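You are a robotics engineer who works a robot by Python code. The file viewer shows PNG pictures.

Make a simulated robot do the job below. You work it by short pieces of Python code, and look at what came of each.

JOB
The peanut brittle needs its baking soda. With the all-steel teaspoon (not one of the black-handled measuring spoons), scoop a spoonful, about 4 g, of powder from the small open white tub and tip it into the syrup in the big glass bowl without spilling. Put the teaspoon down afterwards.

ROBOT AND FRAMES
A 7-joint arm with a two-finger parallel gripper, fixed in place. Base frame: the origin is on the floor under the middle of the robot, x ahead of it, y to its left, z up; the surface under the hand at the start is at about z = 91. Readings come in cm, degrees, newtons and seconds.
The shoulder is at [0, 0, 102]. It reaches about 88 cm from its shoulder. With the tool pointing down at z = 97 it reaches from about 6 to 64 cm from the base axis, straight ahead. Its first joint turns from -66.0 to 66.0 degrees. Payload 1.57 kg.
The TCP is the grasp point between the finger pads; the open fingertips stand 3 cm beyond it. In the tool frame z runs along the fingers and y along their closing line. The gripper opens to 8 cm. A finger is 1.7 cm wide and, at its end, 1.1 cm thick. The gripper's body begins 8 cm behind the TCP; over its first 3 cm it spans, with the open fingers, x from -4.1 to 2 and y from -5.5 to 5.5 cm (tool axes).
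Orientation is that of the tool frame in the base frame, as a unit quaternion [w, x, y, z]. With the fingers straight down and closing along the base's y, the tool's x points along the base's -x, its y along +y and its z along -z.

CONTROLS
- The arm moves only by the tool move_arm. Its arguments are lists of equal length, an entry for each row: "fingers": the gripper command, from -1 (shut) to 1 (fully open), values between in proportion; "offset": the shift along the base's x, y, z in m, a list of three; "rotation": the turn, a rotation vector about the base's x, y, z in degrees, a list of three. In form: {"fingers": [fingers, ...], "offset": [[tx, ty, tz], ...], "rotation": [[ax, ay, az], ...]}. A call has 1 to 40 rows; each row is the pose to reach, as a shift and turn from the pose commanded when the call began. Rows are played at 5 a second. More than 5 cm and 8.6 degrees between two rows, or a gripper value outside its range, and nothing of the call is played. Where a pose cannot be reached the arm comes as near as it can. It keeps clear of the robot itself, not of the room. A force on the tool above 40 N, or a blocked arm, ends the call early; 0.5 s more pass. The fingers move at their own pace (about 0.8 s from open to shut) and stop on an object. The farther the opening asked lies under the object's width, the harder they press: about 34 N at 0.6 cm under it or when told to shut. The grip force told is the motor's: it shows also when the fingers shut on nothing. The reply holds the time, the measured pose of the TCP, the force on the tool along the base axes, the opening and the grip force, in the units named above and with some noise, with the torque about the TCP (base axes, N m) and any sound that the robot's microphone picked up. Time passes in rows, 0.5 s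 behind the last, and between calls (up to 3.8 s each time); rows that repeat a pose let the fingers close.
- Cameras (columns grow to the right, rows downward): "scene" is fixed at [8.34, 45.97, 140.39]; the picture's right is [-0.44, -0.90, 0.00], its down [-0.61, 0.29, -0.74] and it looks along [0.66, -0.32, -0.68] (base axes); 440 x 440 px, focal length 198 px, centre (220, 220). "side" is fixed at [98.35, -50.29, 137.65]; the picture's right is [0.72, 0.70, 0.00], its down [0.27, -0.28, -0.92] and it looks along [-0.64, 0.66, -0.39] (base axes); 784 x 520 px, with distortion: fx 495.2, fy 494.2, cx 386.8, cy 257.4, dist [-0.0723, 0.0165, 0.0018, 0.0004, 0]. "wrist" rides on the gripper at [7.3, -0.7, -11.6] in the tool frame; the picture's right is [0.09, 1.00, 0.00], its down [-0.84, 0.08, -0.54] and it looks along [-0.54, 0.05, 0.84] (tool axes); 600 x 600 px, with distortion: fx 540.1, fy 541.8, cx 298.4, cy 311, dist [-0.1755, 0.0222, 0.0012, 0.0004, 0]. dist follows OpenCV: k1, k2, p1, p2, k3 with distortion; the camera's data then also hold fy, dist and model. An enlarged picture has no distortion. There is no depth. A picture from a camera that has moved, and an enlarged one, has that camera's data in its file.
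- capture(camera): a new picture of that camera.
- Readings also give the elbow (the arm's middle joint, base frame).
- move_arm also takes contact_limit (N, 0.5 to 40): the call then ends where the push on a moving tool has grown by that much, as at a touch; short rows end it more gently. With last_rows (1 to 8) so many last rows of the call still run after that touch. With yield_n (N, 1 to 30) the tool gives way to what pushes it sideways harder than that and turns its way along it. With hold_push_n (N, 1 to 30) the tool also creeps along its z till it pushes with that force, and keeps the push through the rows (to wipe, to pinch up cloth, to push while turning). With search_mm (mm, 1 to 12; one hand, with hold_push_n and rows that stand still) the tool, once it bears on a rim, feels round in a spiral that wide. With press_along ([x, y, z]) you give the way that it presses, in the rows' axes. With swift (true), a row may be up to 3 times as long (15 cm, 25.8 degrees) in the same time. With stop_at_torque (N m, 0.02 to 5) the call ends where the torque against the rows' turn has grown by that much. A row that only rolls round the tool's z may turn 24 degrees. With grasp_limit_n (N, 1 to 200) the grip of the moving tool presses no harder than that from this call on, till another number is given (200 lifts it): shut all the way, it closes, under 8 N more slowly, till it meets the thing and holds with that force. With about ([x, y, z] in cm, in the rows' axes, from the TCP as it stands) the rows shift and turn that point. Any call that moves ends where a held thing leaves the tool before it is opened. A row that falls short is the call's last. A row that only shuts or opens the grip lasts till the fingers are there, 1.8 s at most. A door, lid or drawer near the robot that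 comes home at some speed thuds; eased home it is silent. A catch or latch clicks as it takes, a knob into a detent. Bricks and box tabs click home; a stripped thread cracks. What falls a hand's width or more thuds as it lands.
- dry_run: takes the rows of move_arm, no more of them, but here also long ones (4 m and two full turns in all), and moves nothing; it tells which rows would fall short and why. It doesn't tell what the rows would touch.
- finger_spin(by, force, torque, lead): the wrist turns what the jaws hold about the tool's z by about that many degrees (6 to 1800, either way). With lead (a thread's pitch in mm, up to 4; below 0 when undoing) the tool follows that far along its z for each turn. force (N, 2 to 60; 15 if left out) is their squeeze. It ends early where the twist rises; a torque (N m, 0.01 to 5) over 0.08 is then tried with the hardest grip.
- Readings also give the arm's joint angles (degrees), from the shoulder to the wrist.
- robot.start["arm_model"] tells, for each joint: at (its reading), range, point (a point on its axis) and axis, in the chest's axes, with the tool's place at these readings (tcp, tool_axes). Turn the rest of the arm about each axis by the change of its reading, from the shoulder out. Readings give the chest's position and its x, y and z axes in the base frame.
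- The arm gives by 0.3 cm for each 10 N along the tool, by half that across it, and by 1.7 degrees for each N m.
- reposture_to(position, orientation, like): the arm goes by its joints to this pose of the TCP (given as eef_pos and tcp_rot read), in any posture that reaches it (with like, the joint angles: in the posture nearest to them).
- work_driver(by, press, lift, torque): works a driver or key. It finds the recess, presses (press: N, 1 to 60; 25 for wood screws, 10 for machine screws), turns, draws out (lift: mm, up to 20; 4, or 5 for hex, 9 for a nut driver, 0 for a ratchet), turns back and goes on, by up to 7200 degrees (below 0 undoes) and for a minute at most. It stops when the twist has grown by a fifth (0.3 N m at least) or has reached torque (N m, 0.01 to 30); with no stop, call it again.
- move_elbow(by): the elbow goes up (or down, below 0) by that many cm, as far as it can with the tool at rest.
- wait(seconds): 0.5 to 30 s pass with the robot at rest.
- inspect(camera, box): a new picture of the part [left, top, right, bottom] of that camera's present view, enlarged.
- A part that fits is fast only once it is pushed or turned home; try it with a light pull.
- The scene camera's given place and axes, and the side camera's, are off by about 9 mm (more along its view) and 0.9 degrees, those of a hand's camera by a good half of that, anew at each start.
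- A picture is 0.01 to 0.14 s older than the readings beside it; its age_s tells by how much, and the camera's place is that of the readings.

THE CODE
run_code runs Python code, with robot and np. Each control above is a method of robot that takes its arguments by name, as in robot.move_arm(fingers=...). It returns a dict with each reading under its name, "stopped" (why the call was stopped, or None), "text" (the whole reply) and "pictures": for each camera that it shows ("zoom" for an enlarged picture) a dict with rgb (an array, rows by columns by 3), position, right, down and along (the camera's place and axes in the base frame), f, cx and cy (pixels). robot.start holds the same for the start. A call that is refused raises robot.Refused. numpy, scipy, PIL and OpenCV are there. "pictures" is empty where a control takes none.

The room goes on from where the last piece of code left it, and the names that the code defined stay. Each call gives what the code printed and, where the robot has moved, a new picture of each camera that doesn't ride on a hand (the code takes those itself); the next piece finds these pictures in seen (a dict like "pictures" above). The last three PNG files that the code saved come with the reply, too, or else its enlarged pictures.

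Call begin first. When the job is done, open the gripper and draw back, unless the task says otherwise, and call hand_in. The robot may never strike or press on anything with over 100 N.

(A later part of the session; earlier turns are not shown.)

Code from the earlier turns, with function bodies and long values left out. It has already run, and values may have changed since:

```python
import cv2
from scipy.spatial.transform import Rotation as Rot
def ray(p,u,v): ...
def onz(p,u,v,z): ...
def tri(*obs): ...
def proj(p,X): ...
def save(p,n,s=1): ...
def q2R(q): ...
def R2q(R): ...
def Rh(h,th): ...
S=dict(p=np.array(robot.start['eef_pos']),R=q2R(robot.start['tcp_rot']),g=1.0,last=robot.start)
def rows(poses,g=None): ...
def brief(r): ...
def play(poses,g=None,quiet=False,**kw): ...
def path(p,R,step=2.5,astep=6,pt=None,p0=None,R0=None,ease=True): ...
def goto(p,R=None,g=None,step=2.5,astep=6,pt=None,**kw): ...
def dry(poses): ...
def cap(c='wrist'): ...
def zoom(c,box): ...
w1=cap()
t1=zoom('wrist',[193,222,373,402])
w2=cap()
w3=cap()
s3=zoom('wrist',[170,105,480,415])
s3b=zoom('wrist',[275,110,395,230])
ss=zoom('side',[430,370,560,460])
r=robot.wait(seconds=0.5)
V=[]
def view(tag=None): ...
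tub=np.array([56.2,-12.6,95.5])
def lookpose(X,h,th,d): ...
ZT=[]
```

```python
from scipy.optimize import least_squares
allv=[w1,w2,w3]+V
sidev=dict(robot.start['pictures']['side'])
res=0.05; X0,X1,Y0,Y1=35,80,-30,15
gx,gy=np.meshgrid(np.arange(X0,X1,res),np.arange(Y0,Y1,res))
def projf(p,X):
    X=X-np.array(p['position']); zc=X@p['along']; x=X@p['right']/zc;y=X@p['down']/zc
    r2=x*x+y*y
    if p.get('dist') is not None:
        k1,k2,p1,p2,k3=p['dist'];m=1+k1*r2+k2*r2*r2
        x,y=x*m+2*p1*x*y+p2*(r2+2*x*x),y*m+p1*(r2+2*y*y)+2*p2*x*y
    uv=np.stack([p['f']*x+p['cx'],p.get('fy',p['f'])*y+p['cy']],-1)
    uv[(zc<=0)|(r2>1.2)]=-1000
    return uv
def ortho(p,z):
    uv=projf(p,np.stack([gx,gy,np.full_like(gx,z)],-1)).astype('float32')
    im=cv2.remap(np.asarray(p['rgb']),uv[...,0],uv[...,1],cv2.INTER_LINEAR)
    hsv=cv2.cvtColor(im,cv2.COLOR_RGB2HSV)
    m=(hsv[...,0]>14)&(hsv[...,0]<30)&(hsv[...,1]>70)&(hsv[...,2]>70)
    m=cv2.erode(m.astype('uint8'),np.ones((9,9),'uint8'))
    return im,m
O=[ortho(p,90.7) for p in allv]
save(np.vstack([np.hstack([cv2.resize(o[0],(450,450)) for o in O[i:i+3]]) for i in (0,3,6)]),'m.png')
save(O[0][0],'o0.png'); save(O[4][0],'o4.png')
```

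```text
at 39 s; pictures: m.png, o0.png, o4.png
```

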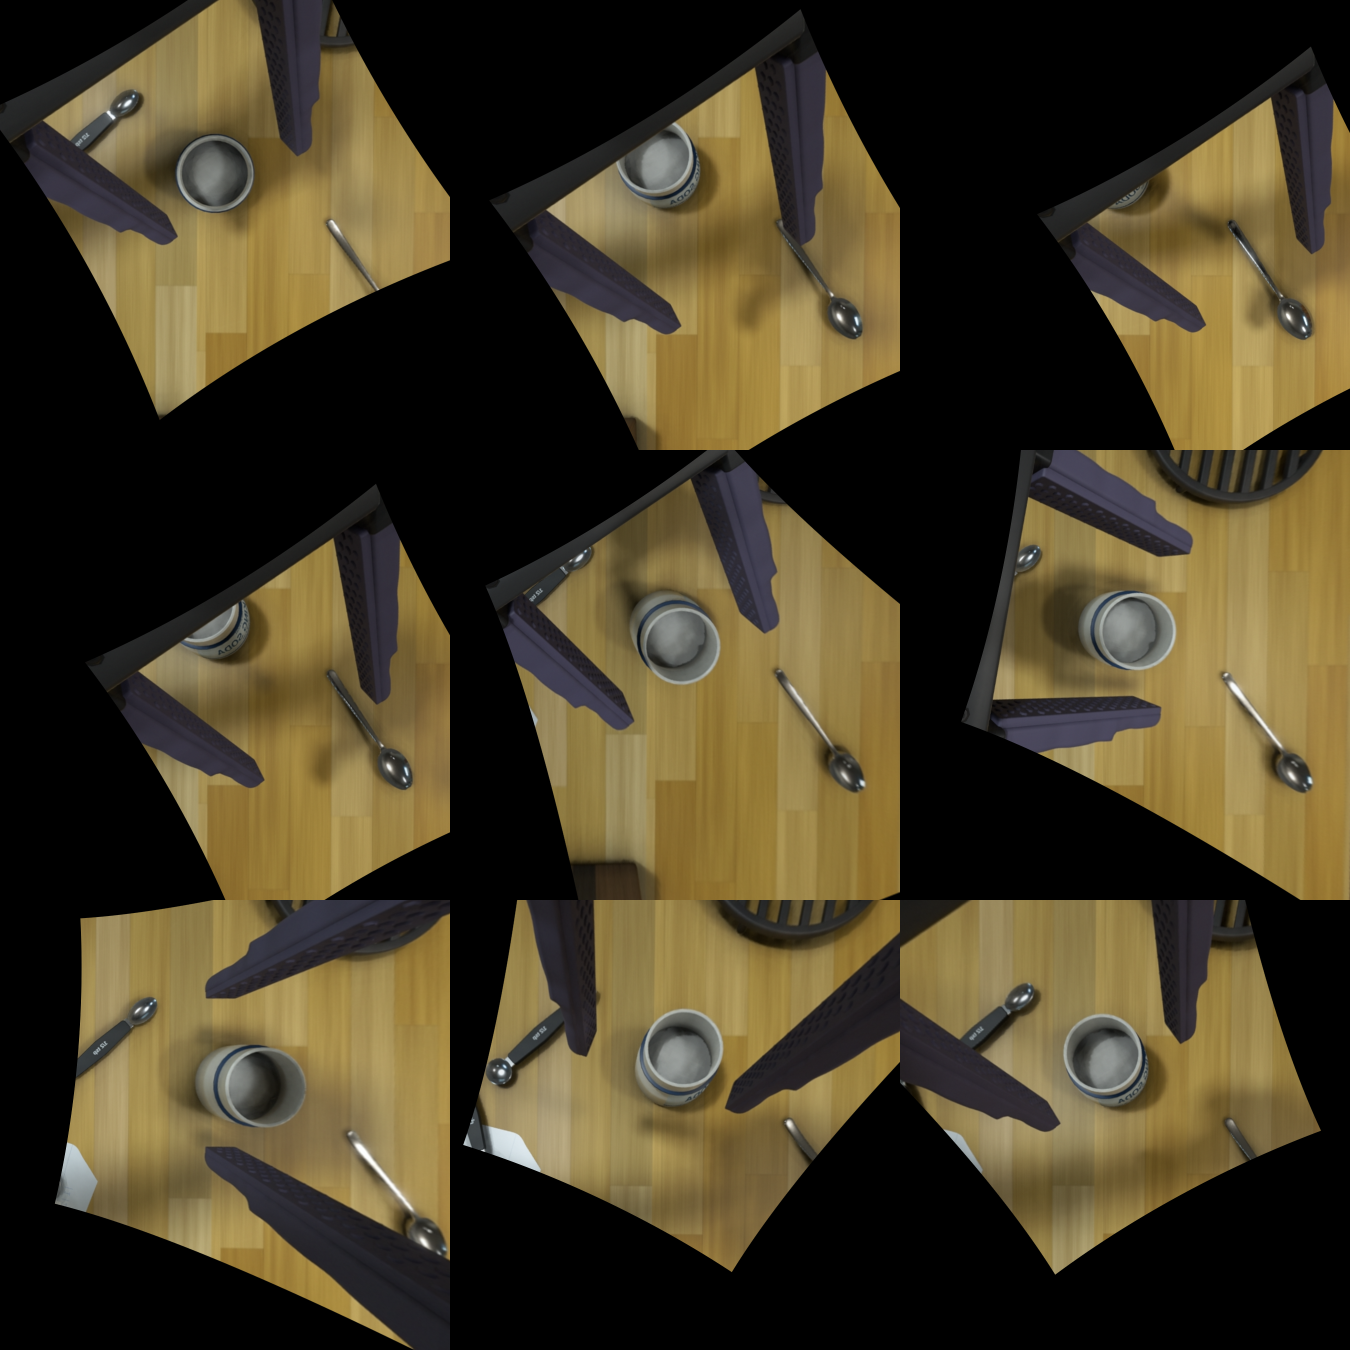

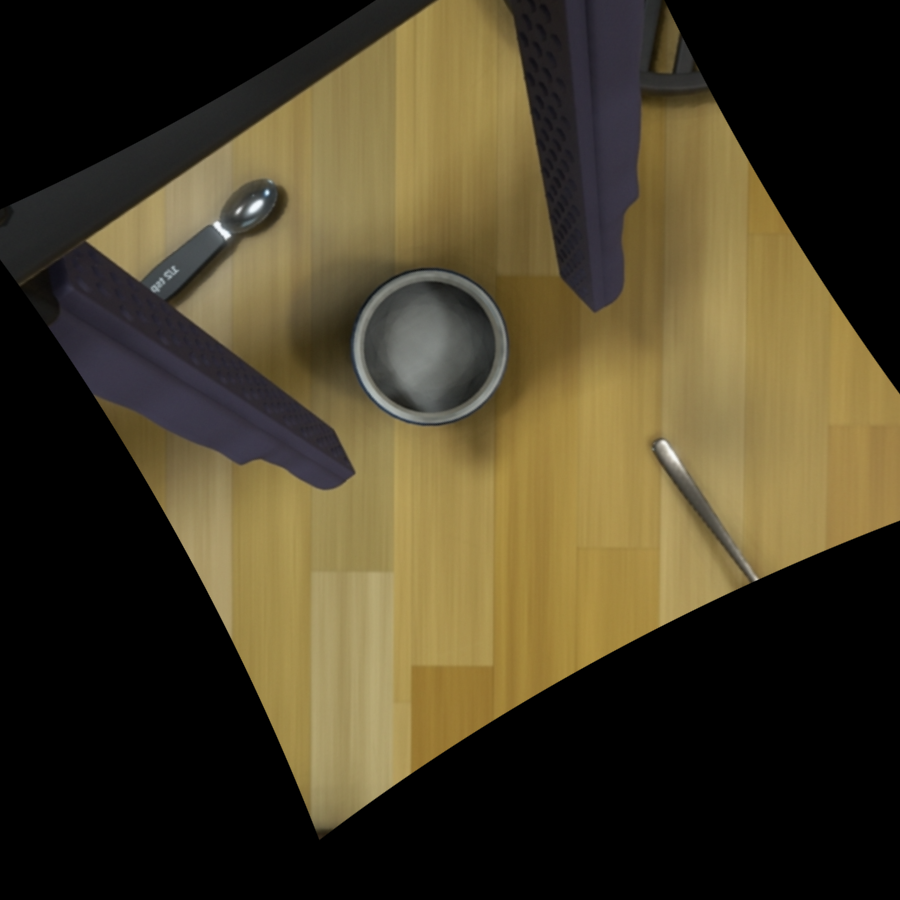

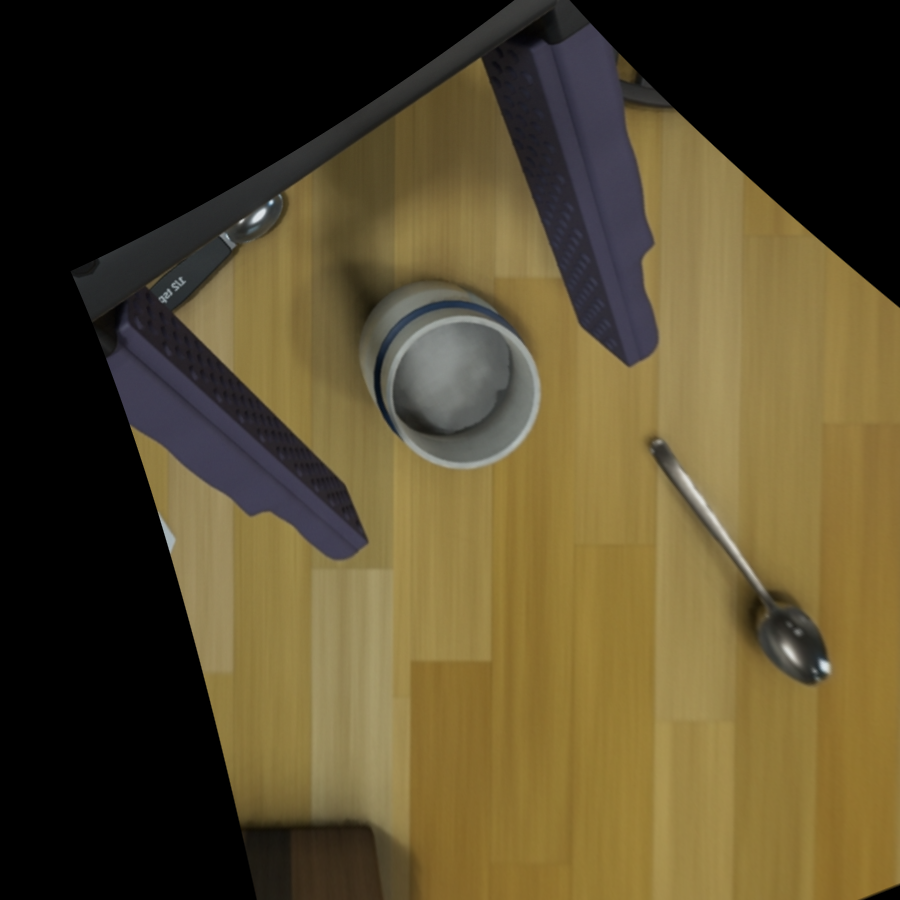

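```python
# plank-end features (ortho px in view 4)
feats=[(352,569),(452,661),(615,544),(693,720),(530,863),(862,423),(775,236),(215,672),(530,277)]
side_z=zoom('side',[330,290,600,470])
views=allv+[side_z]
O=[ortho(p,90.7) for p in views]
def hp(im):
    g=np.log(im.astype('float32')+5)
    g=cv2.GaussianBlur(g,(0,0),1.2)-cv2.GaussianBlur(g,(0,0),7)
    return g
H=[hp(o[0]) for o in O]
obs=[]
for fi,(u,v) in enumerate(feats):
    a,b=(52,20) if fi not in(5,7,8,6) else (28,16)
    if fi==8: u,v=520,277
    if fi==5: u=845
    ref=4
    T=H[ref][v-b:v+b+1,u-a:u+a+1]
    for vi in range(len(views)):
        s=14
        if v+b+s+1>900 or u+a+s+1>900: continue
        if O[vi][1][v-b:v+b+1,u-a:u+a+1].mean()<0.97: continue
        W=H[vi][v-b-s:v+b+s+1,u-a-s:u+a+s+1]
        c=cv2.matchTemplate(W,T,cv2.TM_CCOEFF_NORMED)
        _,mx,_,(i,j)=cv2.minMaxLoc(c)
        if mx<0.6 or i in(0,2*s) or j in (0,2*s): continue
        di=0.5*(c[j,i-1]-c[j,i+1])/(c[j,i-1]-2*c[j,i]+c[j,i+1]);dj=0.5*(c[j-1,i]-c[j+1,i])/(c[j-1,i]-2*c[j,i]+c[j+1,i])
        X=np.array([X0+res*(u+i-s+di),Y0+res*(v+j-s+dj),90.7])
        obs.append((fi,vi,projf(views[vi],X[None])[0],X,mx))
print(len(obs),[sum(o[1]==i for o in obs) for i in range(len(views))])
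def corr(p,d):
    C=np.stack([p['right'],p['down'],p['along']],1)
    q=dict(p);q['position']=np.array(p['position'])+C@d[:3]
    C2=C@Rot.from_rotvec(np.radians(d[3:6])).as_matrix()
    q['right'],q['down'],q['along']=C2.T
    return q
def corrb(p,d):
    C=np.stack([p['right'],p['down'],p['along']],1)
    q=dict(p);q['position']=np.array(p['position'])+d[:3]
    C2=Rot.from_rotvec(np.radians(d[3:6])).as_matrix()@C
    q['right'],q['down'],q['along']=C2.T
    return q
nf=len(feats);nv=len(allv)
def unpack(x): return x[:6],x[6:12],x[12],x[13:13+2*nf].reshape(nf,2),x[13+2*nf:].reshape(nv,6)
def fres(x):
    dw,ds,z,F,N=unpack(x)
    cs=[corrb(corr(p,dw),N[i]) for i,p in enumerate(allv)]+[corrb(side_z,ds)]
    out=[(projf(cs[vi],np.array([[*F[fi],z]]))[0]-uv)/(0.6 if vi<nv else 1.2) for fi,vi,uv,X,m in obs]
    return np.concatenate(out+[dw[:3]/.3,dw[3:]/.35,ds[:3]/.6,ds[3:]/.6,(N[:,:3]/.04).ravel(),(N[:,3:]/.08).ravel()])
x0=np.concatenate([np.zeros(12),[90.7],np.array([[X0+res*u,Y0+res*v] for u,v in feats]).ravel(),np.zeros(6*nv)])
sol=least_squares(fres,x0,loss='soft_l1')
dw,ds,zt,F,N=unpack(sol.x)
cov=np.linalg.pinv(sol.jac.T@sol.jac)
print(dw,ds,zt,np.sqrt(np.diag(cov))[:13]);print(np.abs(sol.fun[:2*len(obs)]).mean(),np.abs(sol.fun[:2*len(obs)]).max());print(N)
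```

```text
24 [4, 4, 2, 3, 6, 3, 0, 0, 0, 2]
code10:54: RuntimeWarning: invalid value encountered in sqrt
  print(dw,ds,zt,np.sqrt(np.diag(cov))[:13]);print(np.abs(sol.fun[:2*len(obs)]).mean(),np.abs(sol.fun[:2*len(obs)]).max());print(N)
[ 0.11 -0.27 -0.19  0.67 -0.27  0.2 ] [ 0.6  -1.    0.82  0.64 -0.29 -0.26] 90.74633536763345 [0.18 0.16 0.23 0.18 0.21 0.21 0.71 0.57 0.8  0.51 0.56 0.44 0.15]
0.25387594412423703 0.7121067349304155
[[ 0.01  0.02 -0.01  0.03 -0.01  0.  ]
 [ 0.02  0.01 -0.01  0.03 -0.05 -0.02]
 [-0.05 -0.    0.01  0.    0.08  0.01]
 [-0.   -0.01 -0.01 -0.03  0.01  0.01]
 [ 0.01 -0.02  0.01 -0.   -0.03 -0.02]
 [-0.01  0.    0.    0.02  0.02  0.01]
 [ 0.    0.    0.    0.    0.    0.  ]
 [ 0.    0.    0.    0.    0.    0.  ]
 [ 0.    0.    0.    0.    0.    0.  ]]
at 39 s; pictures: 061_zoom.png
```

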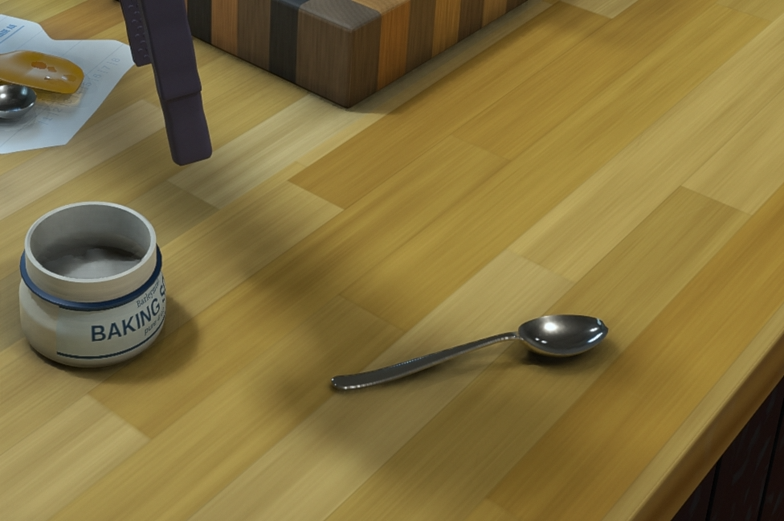

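```python
from scipy.ndimage import map_coordinates, gaussian_filter
tubs=zoom('side',[320,340,420,440])
tv=[(t1,0)]+[(z,4+i) for i,z in enumerate(ZT)]+[(tubs,-1)]
def camfor(p,vi,dw,ds,N,base):
    # apply the correction of the parent camera to an enlarged picture
    if vi<0: return corrb(p,ds)
    b=base[vi]; c=corrb(corr(b,dw),N[vi])
    C0=np.stack([b['right'],b['down'],b['along']],1);C1=np.stack([c['right'],c['down'],c['along']],1)
    D=C1@np.linalg.inv(C0); q=dict(p); q['position']=np.array(p['position'])+c['position']-b['position']
    for k in('right','down','along'): q[k]=D@p[k]
    return q
tp=np.array([56.4,-12.6,95.6,2.7,3.0])
def edges(p,tp,win):
    g=gaussian_filter(np.asarray(p['rgb'])[...,2].astype(float),1.0);out=[]
    for a in np.radians(np.arange(0,360,10)):
        rr=np.arange((tp[3]+tp[4])/2-win-0.15,(tp[3]+tp[4])/2+win+0.15,0.005)
        X=np.stack([tp[0]+rr*np.cos(a),tp[1]+rr*np.sin(a),np.full_like(rr,tp[2])],1)
        uv=projf(p,X);val=map_coordinates(g,[uv[:,1],uv[:,0]],order=1);d=np.gradient(val)
        for k,sg in((3,1),(4,-1)):
            m=np.abs(rr-tp[k])<win; i=np.argmax(np.where(m,sg*d,-1e9))
            if sg*d[i]>0.8: out.append((k,uv[i]))
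    return out
xx=np.concatenate([sol.x,tp])
for win in (0.45,0.3,0.15,0.1):
    dw,ds,zt,F,N=unpack(xx[:-5]);tp=xx[-5:]
    E=[edges(camfor(p,vi,dw,ds,N,allv),tp,win) for p,vi in tv]
    def fres2(x):
        dw,ds,zt,F,N=unpack(x[:-5]);tp=x[-5:];out=[fres(x[:-5])]
        for (p,vi),e in zip(tv,E):
            c=camfor(p,vi,dw,ds,N,allv);uv=np.array([q[1] for q in e]);k=np.array([q[0] for q in e])
            d=np.outer((uv[:,0]-c['cx'])/c['f'],c['right'])+np.outer((uv[:,1]-c['cy'])/c.get('fy',c['f']),c['down'])+c['along']
            X=c['position']+d*((tp[2]-c['position'][2])/d[:,2])[:,None]
            out.append((np.hypot(X[:,0]-tp[0],X[:,1]-tp[1])-tp[k])/0.05)
        return np.concatenate(out)
    s2=least_squares(fres2,xx,loss='cauchy');xx=s2.x
    print(xx[:13],xx[-5:],np.median(np.abs(s2.fun)))
dw,ds,zt,F,N=unpack(xx[:-5]);tp=xx[-5:]
ims=[]
for p,vi in tv:
    c=camfor(p,vi,dw,ds,N,allv);im=np.asarray(p['rgb']).copy();a=np.linspace(0,6.28,60)
    for k in(3,4):
        for u,v in projf(c,np.stack([tp[0]+tp[k]*np.cos(a),tp[1]+tp[k]*np.sin(a),0*a+tp[2]],1)): cv2.circle(im,(int(u),int(v)),2,(255,0,0),-1)
    ims.append(cv2.resize(im,(500,500)))
save(np.vstack([np.hstack(ims[:4]),np.hstack(ims[4:]+[ims[0]])]),'m.png');print(N)
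```

```text
[ 0.24 -0.   -0.31  0.85 -0.4   0.41 -0.09  0.06 -0.07  0.52 -0.46  0.22
 90.72] [ 56.56 -12.34  95.75   2.9    3.16] 0.28420579710016547
[ 0.21 -0.06 -0.53  0.78 -0.37  0.43 -0.27  0.52 -0.01 -0.26 -0.07 -0.16
 90.82] [ 56.55 -12.3   95.82   2.94   3.2 ] 0.14163978863284132
[ 0.2  -0.09 -0.57  0.73 -0.35  0.42 -0.21  0.4   0.01 -0.23 -0.01 -0.22
 90.84] [ 56.56 -12.29  95.85   2.95   3.21] 0.10933832670214194
[ 0.19 -0.1  -0.57  0.71 -0.34  0.39 -0.18  0.38  0.03 -0.21 -0.01 -0.2
 90.86] [ 56.56 -12.29  95.86   2.95   3.21] 0.0908276983952172
[[-0.03 -0.   -0.01 -0.01  0.06 -0.01]
 [ 0.02  0.02 -0.01  0.05 -0.04 -0.01]
 [-0.02 -0.    0.   -0.    0.03  0.01]
 [ 0.   -0.01 -0.01 -0.01 -0.01  0.  ]
 [-0.02 -0.03  0.14 -0.02  0.01 -0.02]
 [ 0.01 -0.15  0.06  0.01 -0.02  0.01]
 [ 0.02  0.03  0.    0.04 -0.03  0.02]
 [-0.01 -0.02 -0.   -0.03  0.53 -0.02]
 [ 0.05  0.02 -0.11  0.05 -0.05  0.01]]
at 39 s; pictures: m.png
```

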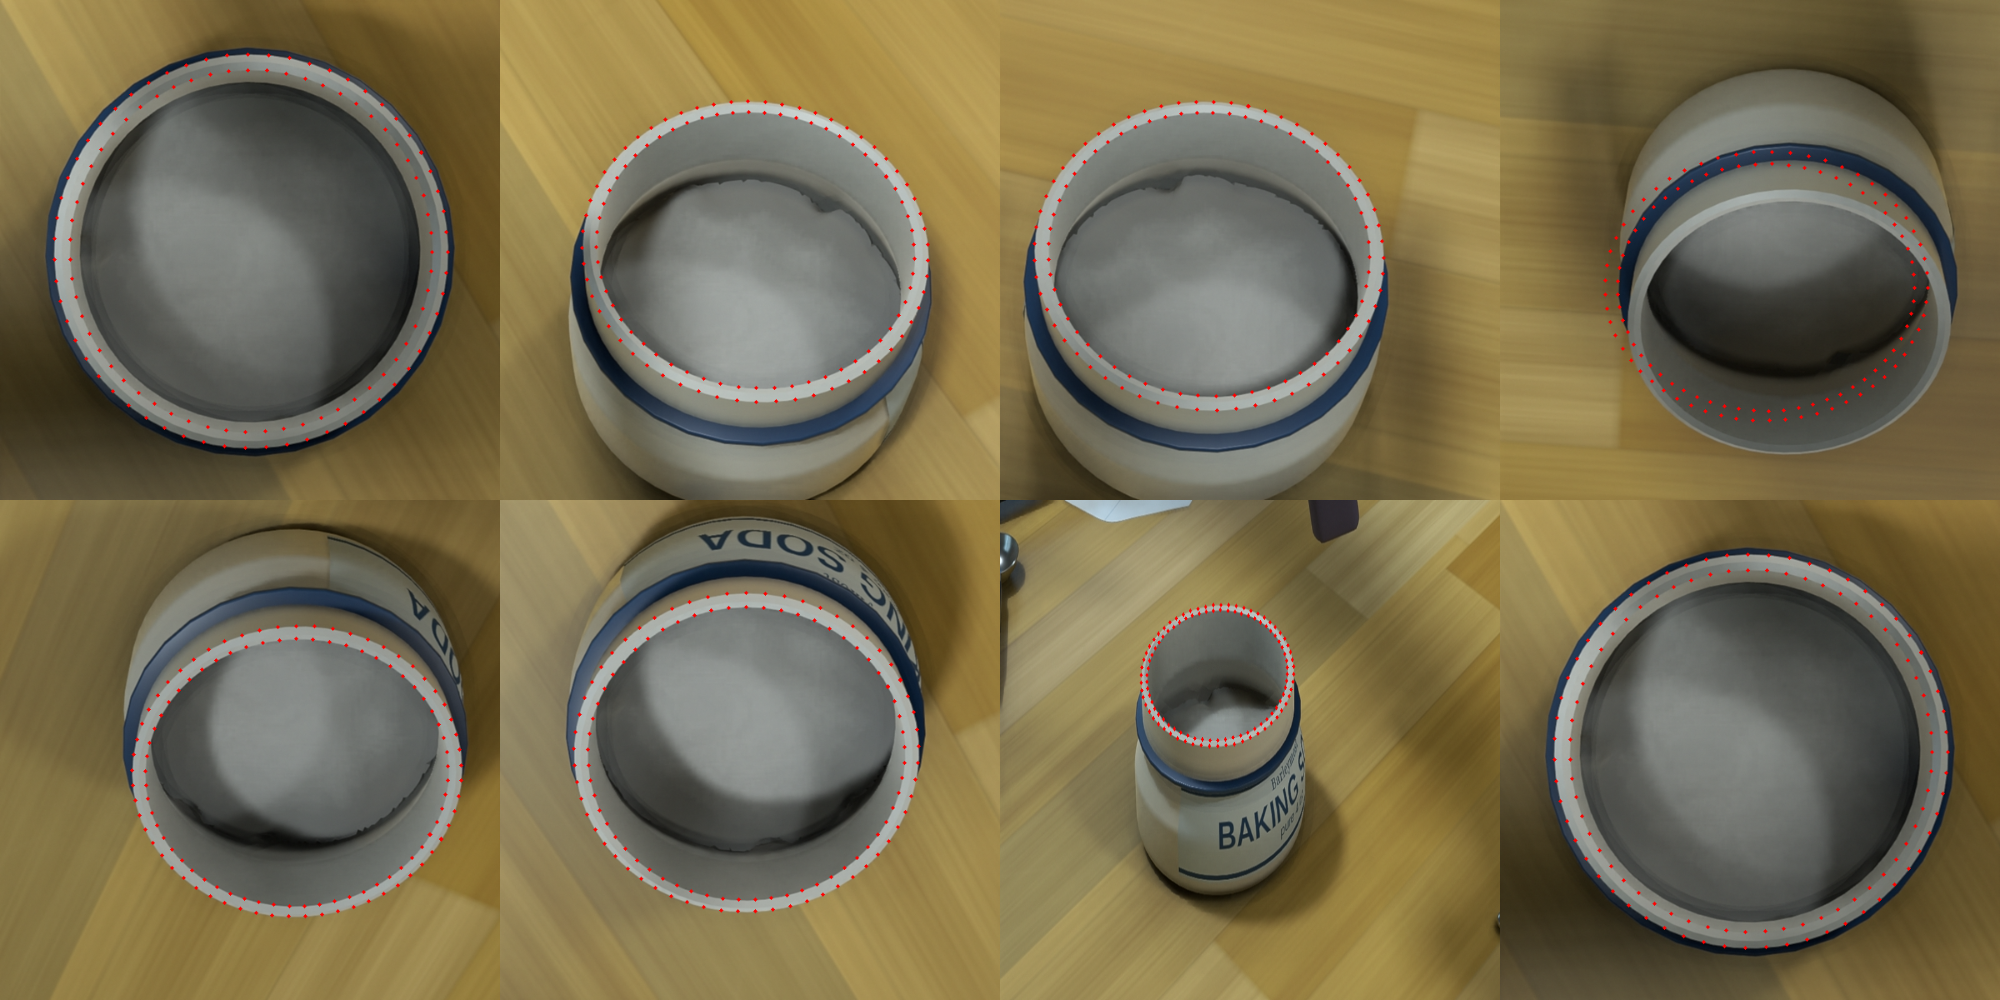

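```python
E[3]=[(4,np.array(q,float)) for q in [(348,228),(155,386),(541,386),(348,544)]]*8
def fitall(xx,loss):
    return least_squares(fres2,xx,loss=loss)
s2=fitall(xx,'soft_l1');xx=s2.x;print(xx[:13],xx[-5:],np.median(np.abs(s2.fun)))
for win in (0.25,0.15,0.1):
    dw,ds,zt,F,N=unpack(xx[:-5]);tp=xx[-5:]
    E=[edges(camfor(p,vi,dw,ds,N,allv),tp,win) for p,vi in tv]
    s2=fitall(xx,'soft_l1');xx=s2.x;print(xx[:13],xx[-5:],np.median(np.abs(s2.fun)))
dw,ds,zt,F,N=unpack(xx[:-5]);tp=xx[-5:];print(N)
ims=[]
for p,vi in tv:
    c=camfor(p,vi,dw,ds,N,allv);im=np.asarray(p['rgb']).copy();a=np.linspace(0,6.28,60)
    for k in(3,4):
        for u,v in projf(c,np.stack([tp[0]+tp[k]*np.cos(a),tp[1]+tp[k]*np.sin(a),0*a+tp[2]],1)): cv2.circle(im,(int(u),int(v)),2,(255,0,0),-1)
    ims.append(im[:600,:600] if im.shape[0]==600 else np.pad(im[:,:600],((0,600-im.shape[0]),(0,0),(0,0))))
save(np.vstack([np.hstack(ims[1:4]),np.hstack(ims[4:7])]),'m.png')
```

```text
[ 0.19 -0.1  -0.57  0.71 -0.34  0.39 -0.18  0.38  0.03 -0.21 -0.01 -0.2
 90.86] [ 56.56 -12.29  95.86   2.95   3.21] 0.09344765290751234
[ 0.28 -0.16 -0.33  0.68 -0.44  0.33 -0.44  0.62 -0.05 -0.08 -0.38 -0.04
 90.77] [ 56.65 -12.25  95.79   2.92   3.19] 0.23083443080072374
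[ 0.27 -0.2  -0.4   0.68 -0.4   0.35 -0.29  0.43 -0.04 -0.01 -0.33 -0.11
 90.76] [ 56.69 -12.22  95.76   2.93   3.2 ] 0.1688930628838392
[ 0.26 -0.21 -0.45  0.68 -0.37  0.35 -0.18  0.37  0.03 -0.01 -0.29 -0.1
 90.78] [ 56.69 -12.22  95.78   2.94   3.2 ] 0.1226771898887824
[[-0.03  0.01  0.    0.    0.05 -0.01]
 [ 0.02  0.02 -0.01  0.04 -0.04 -0.01]
 [-0.03 -0.    0.   -0.    0.04  0.01]
 [ 0.   -0.01 -0.01 -0.02  0.    0.01]
 [-0.01 -0.03  0.06 -0.   -0.01 -0.02]
 [-0.   -0.04  0.02 -0.02 -0.   -0.  ]
 [ 0.2   0.04  0.01  0.05 -0.12  0.02]
 [-0.08 -0.02 -0.01 -0.02  0.11 -0.04]
 [ 0.07  0.05 -0.04  0.13 -0.11  0.01]]
at 39 s; pictures: m.png
```

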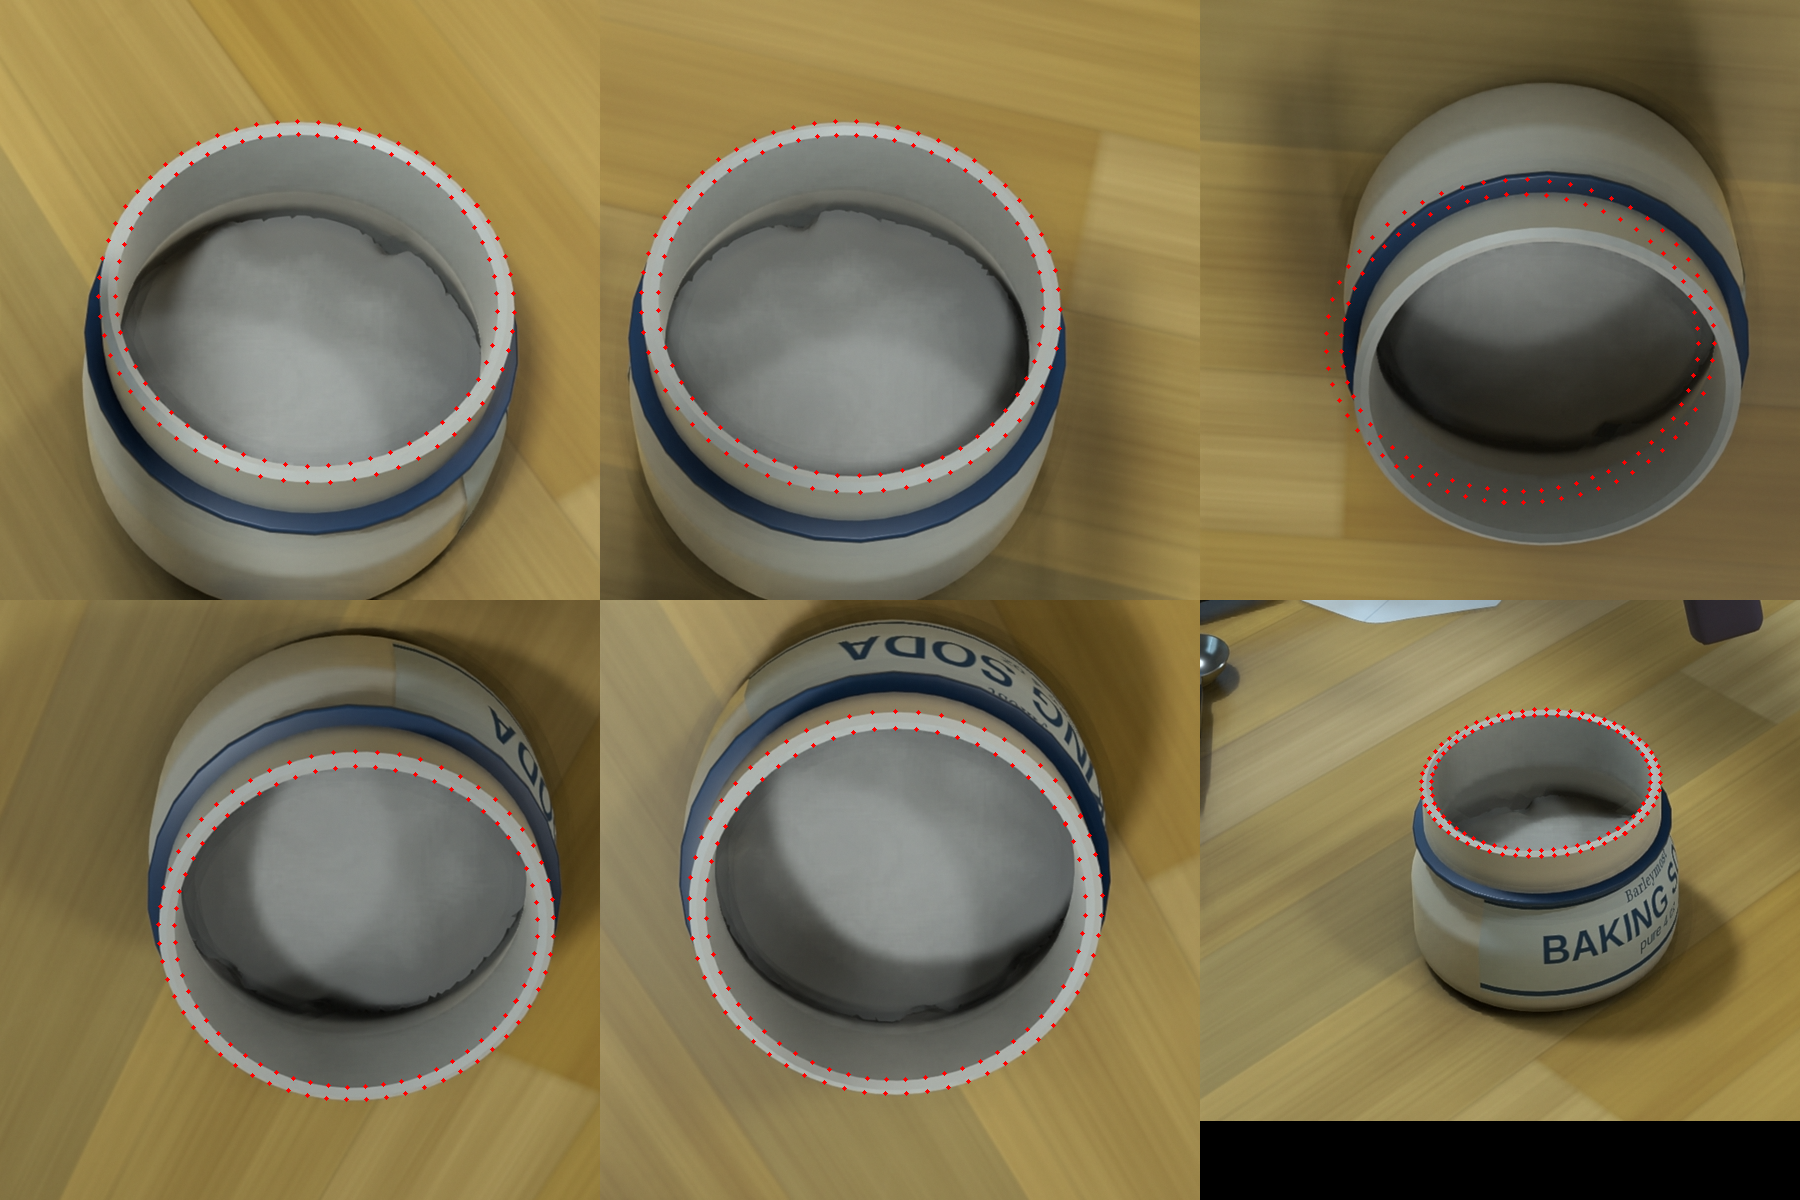

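```python
E[3]=[(4,np.array(q,float)) for q in [(348,228),(155,386),(541,386),(348,544)]]*8
xr=xx.copy()
def fres3(x): return np.concatenate([fres2(x),(x[13:13+2*nf]-x0[13:13+2*nf])/2.0])
s2=least_squares(fres3,xx,method='lm');xx=s2.x;print(xx[:13],xx[-5:],np.median(np.abs(s2.fun)),s2.cost)
dw,ds,zt,F,N=unpack(xx[:-5]);tp=xx[-5:];print(N)
print(s2.fun[:2*len(obs)])
cov=np.linalg.inv(s2.jac.T@s2.jac);print(np.sqrt(np.diag(cov))[:13])
```

```text
[ 0.14 -0.57 -0.67  0.38 -0.35  0.22 -0.61 -0.15  0.89  0.38 -1.07 -0.38
 90.98] [ 56.71 -11.97  96.01   2.94   3.21] 0.16163557446777332 100.0040509176598
[[-0.03 -0.    0.03 -0.01  0.04 -0.01]
 [ 0.02  0.01 -0.04  0.04 -0.03 -0.  ]
 [-0.04 -0.01 -0.01 -0.02  0.08  0.02]
 [-0.01 -0.01 -0.02 -0.04  0.03  0.01]
 [ 0.05  0.03  0.03  0.05 -0.03 -0.  ]
 [-0.05  0.03 -0.    0.05  0.03 -0.01]
 [-0.05 -0.03 -0.04 -0.06  0.12 -0.03]
 [ 0.07 -0.02  0.03 -0.06 -0.13  0.05]
 [ 0.05  0.01  0.    0.02 -0.08  0.03]]
[ 0.16 -0.07 -0.18  0.11  0.03  0.01 -0.3   0.18 -0.09 -0.12 -0.09 -0.12
  0.    0.12  0.39 -0.42  0.36  0.77 -0.49  0.69  0.24  0.95 -0.35  0.22
  0.07  0.06  4.86 -3.53  0.    0.04 -0.04  0.29  0.23 -0.02 -0.22 -0.45
 -0.46  0.59  0.33 -0.48  0.64 -0.53 -0.18 -1.34 -0.02  0.71 -2.06 -0.45]
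[0.06 0.05 0.11 0.11 0.13 0.15 0.28 0.25 0.27 0.18 0.16 0.25 0.08]
at 39 s; pictures: none, as the robot has not moved
```

```python
obs=[o for i,o in enumerate(obs) if np.abs(s2.fun[2*i:2*i+2]).max()<3]
for win in (0.12,0.08):
    dw,ds,zt,F,N=unpack(xx[:-5]);tp=xx[-5:]
    E=[edges(camfor(p,vi,dw,ds,N,allv),tp,win) for p,vi in tv]
    s2=least_squares(fres3,xx,method='lm');xx=s2.x;print(xx[:13],xx[-5:],np.median(np.abs(s2.fun)),s2.cost)
dw,ds,zt,F,N=unpack(xx[:-5]);tp=xx[-5:]
CW=[corrb(corr(p,dw),N[i]) for i,p in enumerate(allv)]
CZ=[camfor(p,vi,dw,ds,N,allv) for p,vi in tv]
cs3=camfor(s3,2,dw,ds,N,allv);cs3b=camfor(s3b,2,dw,ds,N,allv);css=corrb(ss,ds)
print('notch',tri((CZ[1],392,254),(CZ[2],210,229),(CZ[3],405,423),(CZ[5],322,405)))
print('end',tri((CW[0],419,137),(CW[1],417,326),(cs3,280,591),(css,110,316)))
print('tip',tri((CW[1],431,75),(cs3b,305,47),(css,648,194)))
print('neck',tri((CW[1],432,153),(cs3b,276,505),(css,476,212)))
# fingertips in tool frame
p=V[0];c=corr(p,dw)
def totool(c,tp_,tR):
    q=dict(c);q['position']=tR.T@(c['position']-tp_)
    for k in('right','down','along'): q[k]=tR.T@c[k]
    return q
ct=totool(c,p['tp'],p['tR']);print(ct['position'],ct['along'])
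for uv in[(164,244),(167,290),(430,265),(420,309)]: print(onz(ct,*uv,3.0))
```

```text
[ 0.14 -0.44 -0.7   0.66 -0.36  0.34 -0.23  0.54 -0.   -0.13  0.05 -0.43
 91.03] [ 56.69 -11.98  96.01   2.95   3.21] 0.130733060518744 79.51855933987207
[ 0.15 -0.44 -0.7   0.66 -0.39  0.33 -0.2   0.62  0.05 -0.16  0.03 -0.35
 91.03] [ 56.68 -11.99  96.03   2.95   3.2 ] 0.10247565769857303 37.75603878165534
notch (array([ 56.74, -11.99,  97.72]), [1.1, 0.71, 1.07, 0.78])
end (array([68.18, -7.34, 91.17]), [0.07, 0.04, 0.08, 0.05])
tip (array([75.84,  4.24, 92.14]), [0.05, 0.05, 0.01])
neck (array([73.31,  0.42, 92.46]), [0.04, 0.07, 0.03])
[  8.09  -0.6  -12.03] [-0.53  0.04  0.85]
[ 0.76 -4.18  3.  ]
[-0.88 -4.16  3.  ]
[0.73 4.15 3.  ]
[-0.91  4.16  3.  ]
at 39 s; pictures: none, as the robot has not moved
```

```python
print('notch',tri((CZ[1],392,254),(CZ[2],210,229),(CZ[3],405,423)))
print('notch2',tri((CZ[5],322,405),(CZ[4],232,365)))
A=np.array([68.18,-7.34,91.03]);B=np.array([75.84,4.24,91.03]);hd=(B-A)/np.linalg.norm(B-A);nd=np.array([-hd[1],hd[0],0]);Z=np.array([0,0,1.])
print(np.degrees(np.arctan2(hd[1],hd[0])),np.linalg.norm(B-A))
# side profile, rectified on the spoon's mid plane
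sp=corrb(zoom('side',[440,380,550,453]),ds)
s_,z_=np.meshgrid(np.arange(-1,15,0.0125),np.arange(3,-1,-0.0125))
uv=projf(sp,A+s_[...,None]*hd+z_[...,None]*Z).astype('float32');im1=cv2.remap(np.asarray(sp['rgb']),uv[...,0],uv[...,1],cv2.INTER_CUBIC)
s_,n_=np.meshgrid(np.arange(-1,15,0.0125),np.arange(2,-2,-0.0125))
zz=np.interp(s_,[0,2,9.3,13.9],[0.2,0.3,1.43,1.1])
uv=projf(cs3,A+s_[...,None]*hd+n_[...,None]*nd+zz[...,None]*Z).astype('float32');im2=cv2.remap(np.asarray(cs3['rgb']),uv[...,0],uv[...,1],cv2.INTER_CUBIC)
im=np.vstack([im1,im2])
for i in range(17): cv2.line(im,(i*80,0),(i*80,640),(255,255,255),1);cv2.putText(im,str(i-1),(i*80+2,12),0,0.4,(255,0,0))
for j in range(8): cv2.line(im,(0,j*80),(1280,j*80),(255,255,255),1)
save(im,'p.png')
```

```text
notch (array([ 59.65, -10.56,  92.61]), [0.04, 0.1, 0.08])
notch2 (array([ 55.65, -14.88,  93.1 ]), [0.01, 0.01])
56.51594917130822 13.884235664954694
at 39 s; pictures: p.png
```

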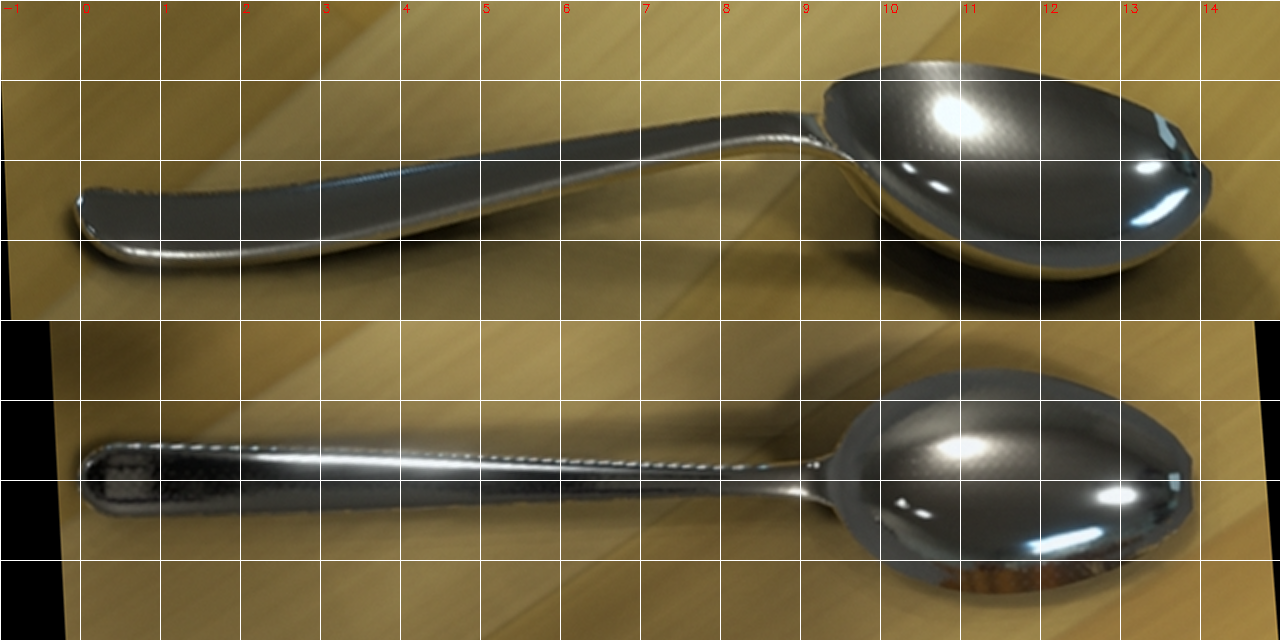

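```python
HD=56.5
Rg=Rh(HD,33)
tipc=A+4.5*hd+Z*0.57
pg=tipc-3*Rg[:,2]
pre=pg-2.5*Rg[:,2]
dry([([62,-7,104],Rg),(pre-3*Rg[:,2],Rg),(pre,Rg),(pg,Rg)])
goto([63,-8,104],Rg,g=-0.4)
goto(pre,Rg,step=1.5)
def wcap():
    r=robot.wait(seconds=0.5);p=corr(cap(),dw);p['tp']=np.array(r['eef_pos']);p['tR']=q2R(r['tcp_rot']);return p
def szoom(box): return corrb(zoom('side',box),ds)
w=wcap();save(w,'w.png');print(w['tp'],pre)
print(onz(w,*projf(w,(A+4.5*hd+Z*0.7)[None])[0],91.7),projf(w,np.array([A+Z*.2,A+4.5*hd+Z*.7,B+Z*1.1])))
save(szoom([420,340,570,440]),'s.png')
```

```text
every row is in reach
t 40.3 p [63.05, -8.2, 103.87] z [ 0.3   0.45 -0.84] F [0.0, 0.2, -1.3] T [-0.01, -0.03, -0.01] w 2.35 gf 0.0 q [18.0, 47.1, 6.0, 44.4, 32.9, 75.3, 99.0] stop None
t 42.8 p [68.92, -6.04, 96.27] z [ 0.3   0.45 -0.84] F [-0.6, -0.2, -0.3] T [0.0, -0.04, 0.0] w 2.35 gf 0.0 q [14.5, 67.1, -0.1, 26.7, 31.9, 76.6, 104.1] stop None
[68.93 -6.06 96.24] [69.01 -6.08 96.21]
[70.67 -3.58 91.7 ] [[289.71 369.21]
 [299.1  241.76]
 [317.3   -8.22]]
at 43 s; pictures: scene, side, w.png, s.png
```

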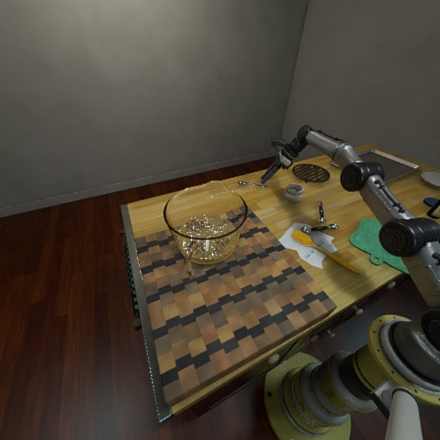

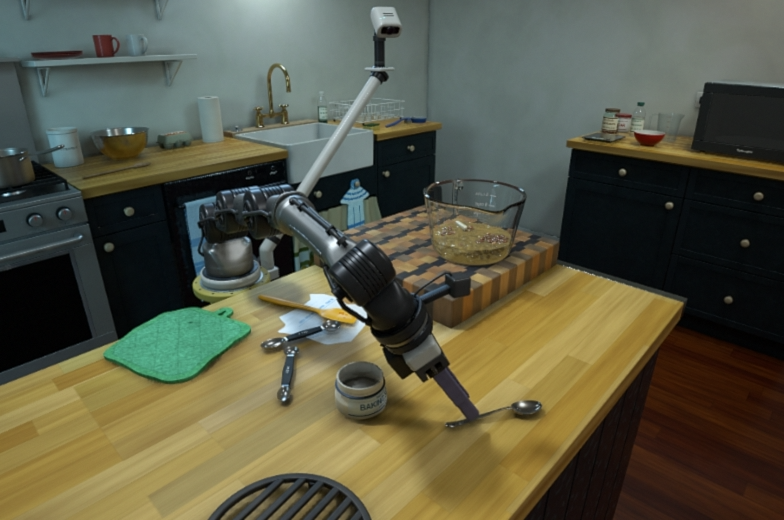

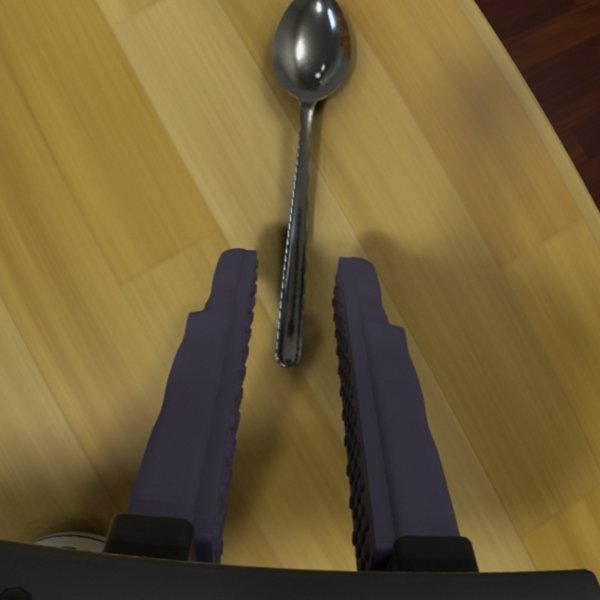

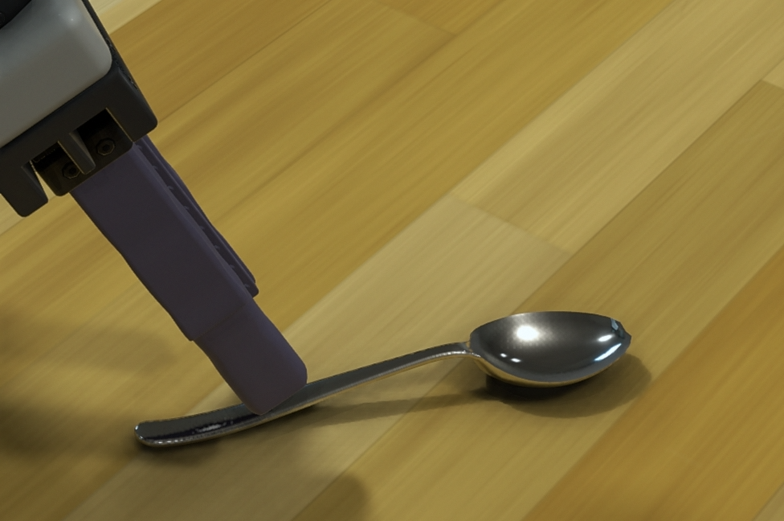

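```python
goto(pg+Z*0.4,Rg,step=0.6)
r=play([(pg+Z*(0.4-0.05*i),Rg) for i in range(1,16)],contact_limit=2.5)
r=robot.wait(seconds=0.8);brief(r);print(pg)
w=wcap();save(w,'w.png');save(szoom([420,360,550,447]),'s.png')
```

```text
t 44.8 p [69.69, -5.07, 94.38] z [ 0.3   0.45 -0.84] F [0.8, 0.1, -0.2] T [0.01, 0.0, -0.01] w 2.35 gf 0.1 q [13.4, 69.8, -0.5, 24.9, 31.8, 75.5, 104.7] stop None
time: 48.5
eef_pos: [69.79, -5.06, 93.99]
tcp_rot: [-0.133, 0.845, 0.454, 0.251]
ft_force: [0.6, -0.2, 1.2]
ft_torque: [0.06, 0.01, 0.01]
grip_width: 2.35
grasp_force: 0.0
joint angles: [13.5, 69.6, 0.0, 25.4, 32.0, 74.9, 104.3]
elbow: [34.54, -8.32, 112.39]
joints allow a turn about the tool's z of: [60.0, -280.0]
chest position: [-0.08, -0.11, 102.06]
chest axes: [[1.0, 0.0, 0.0], [0.0, 1.0, 0.0], [0.0, 0.0, 1.0]]
stopped in row 15: the force on the tool changed by as much as was asked; the commanded pose now lies on the row's line, as far along as the tool got
t 49.2 p [69.79, -5.06, 93.99] z [ 0.3   0.45 -0.84] F [0.6, 0.4, 0.8] T [0.02, 0.02, 0.0] w 2.35 gf 0.0 q [13.5, 69.6, 0.0, 25.4, 32.0, 74.9, 104.3] stop None
[69.76 -4.95 94.12]
at 50 s; pictures: scene, side, w.png, s.png
```

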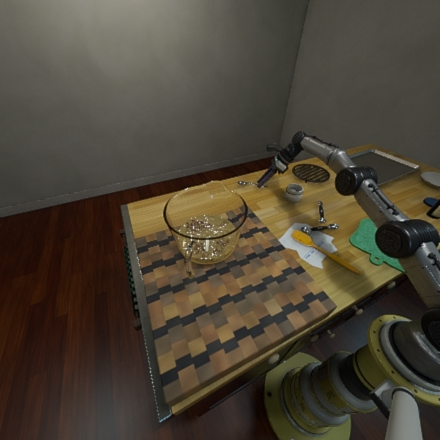

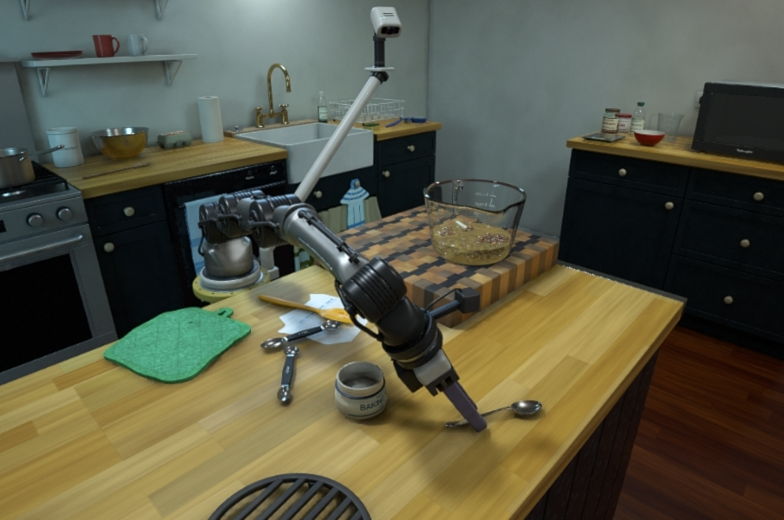

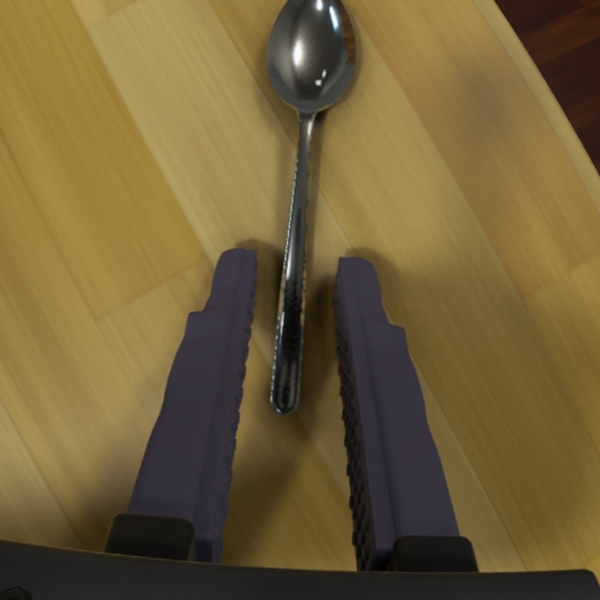

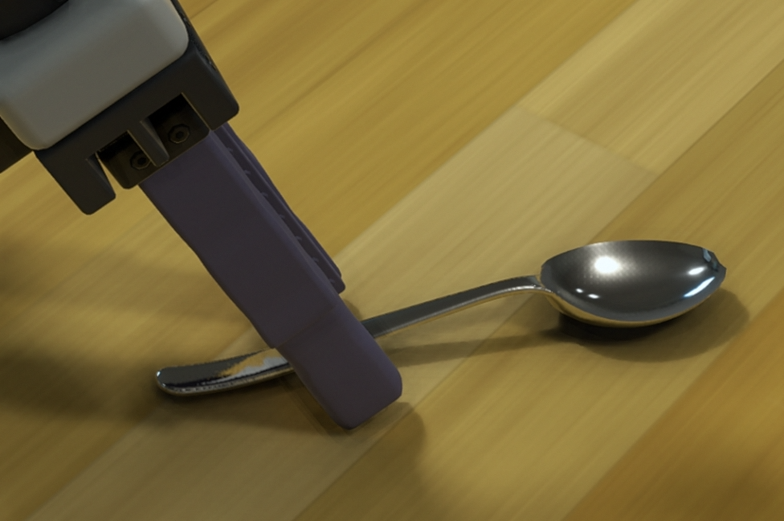

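```python
S['R']=Rg
p0=S['p']+Z*0.03
play([(p0,Rg)]*10,g=[-0.45,-0.55,-0.65,-0.72,-0.8,-0.9,-1,-1,-1,-1])
grasp=dict(p=np.array(S['last']['eef_pos']),R=q2R(S['last']['tcp_rot']))
w=wcap();save(w,'w0.png')
goto(p0+Z*1.0-hd*0.4,Rg,step=0.4)
goto(p0+Z*6-hd*3,Rg,step=1.5)
wg=wcap();save(wg,'w.png');sg=szoom([400,310,550,410]);save(sg,'s.png')
```

```text
t 52.0 p [69.74, -5.14, 93.95] z [ 0.3   0.45 -0.84] F [0.5, 0.4, 0.5] T [-0.03, -0.01, 0.02] w 0.7 gf 24.6 q [13.4, 69.7, -0.1, 25.3, 31.9, 74.9, 104.4] stop None
t 53.9 p [69.39, -5.31, 94.95] z [ 0.3   0.45 -0.84] F [-0.4, 0.3, 0.5] T [0.0, -0.03, 0.03] w 0.7 gf 24.5 q [13.8, 68.6, -0.1, 26.0, 31.9, 75.5, 104.3] stop None
t 55.5 p [68.14, -7.48, 99.9] z [ 0.3   0.45 -0.84] F [-0.2, -0.1, -0.7] T [-0.04, 0.04, -0.02] w 0.7 gf 24.4 q [15.9, 68.2, -3.8, 23.0, 31.5, 82.7, 106.4] stop None
at 56 s; pictures: scene, side, w0.png, w.png, s.png
```

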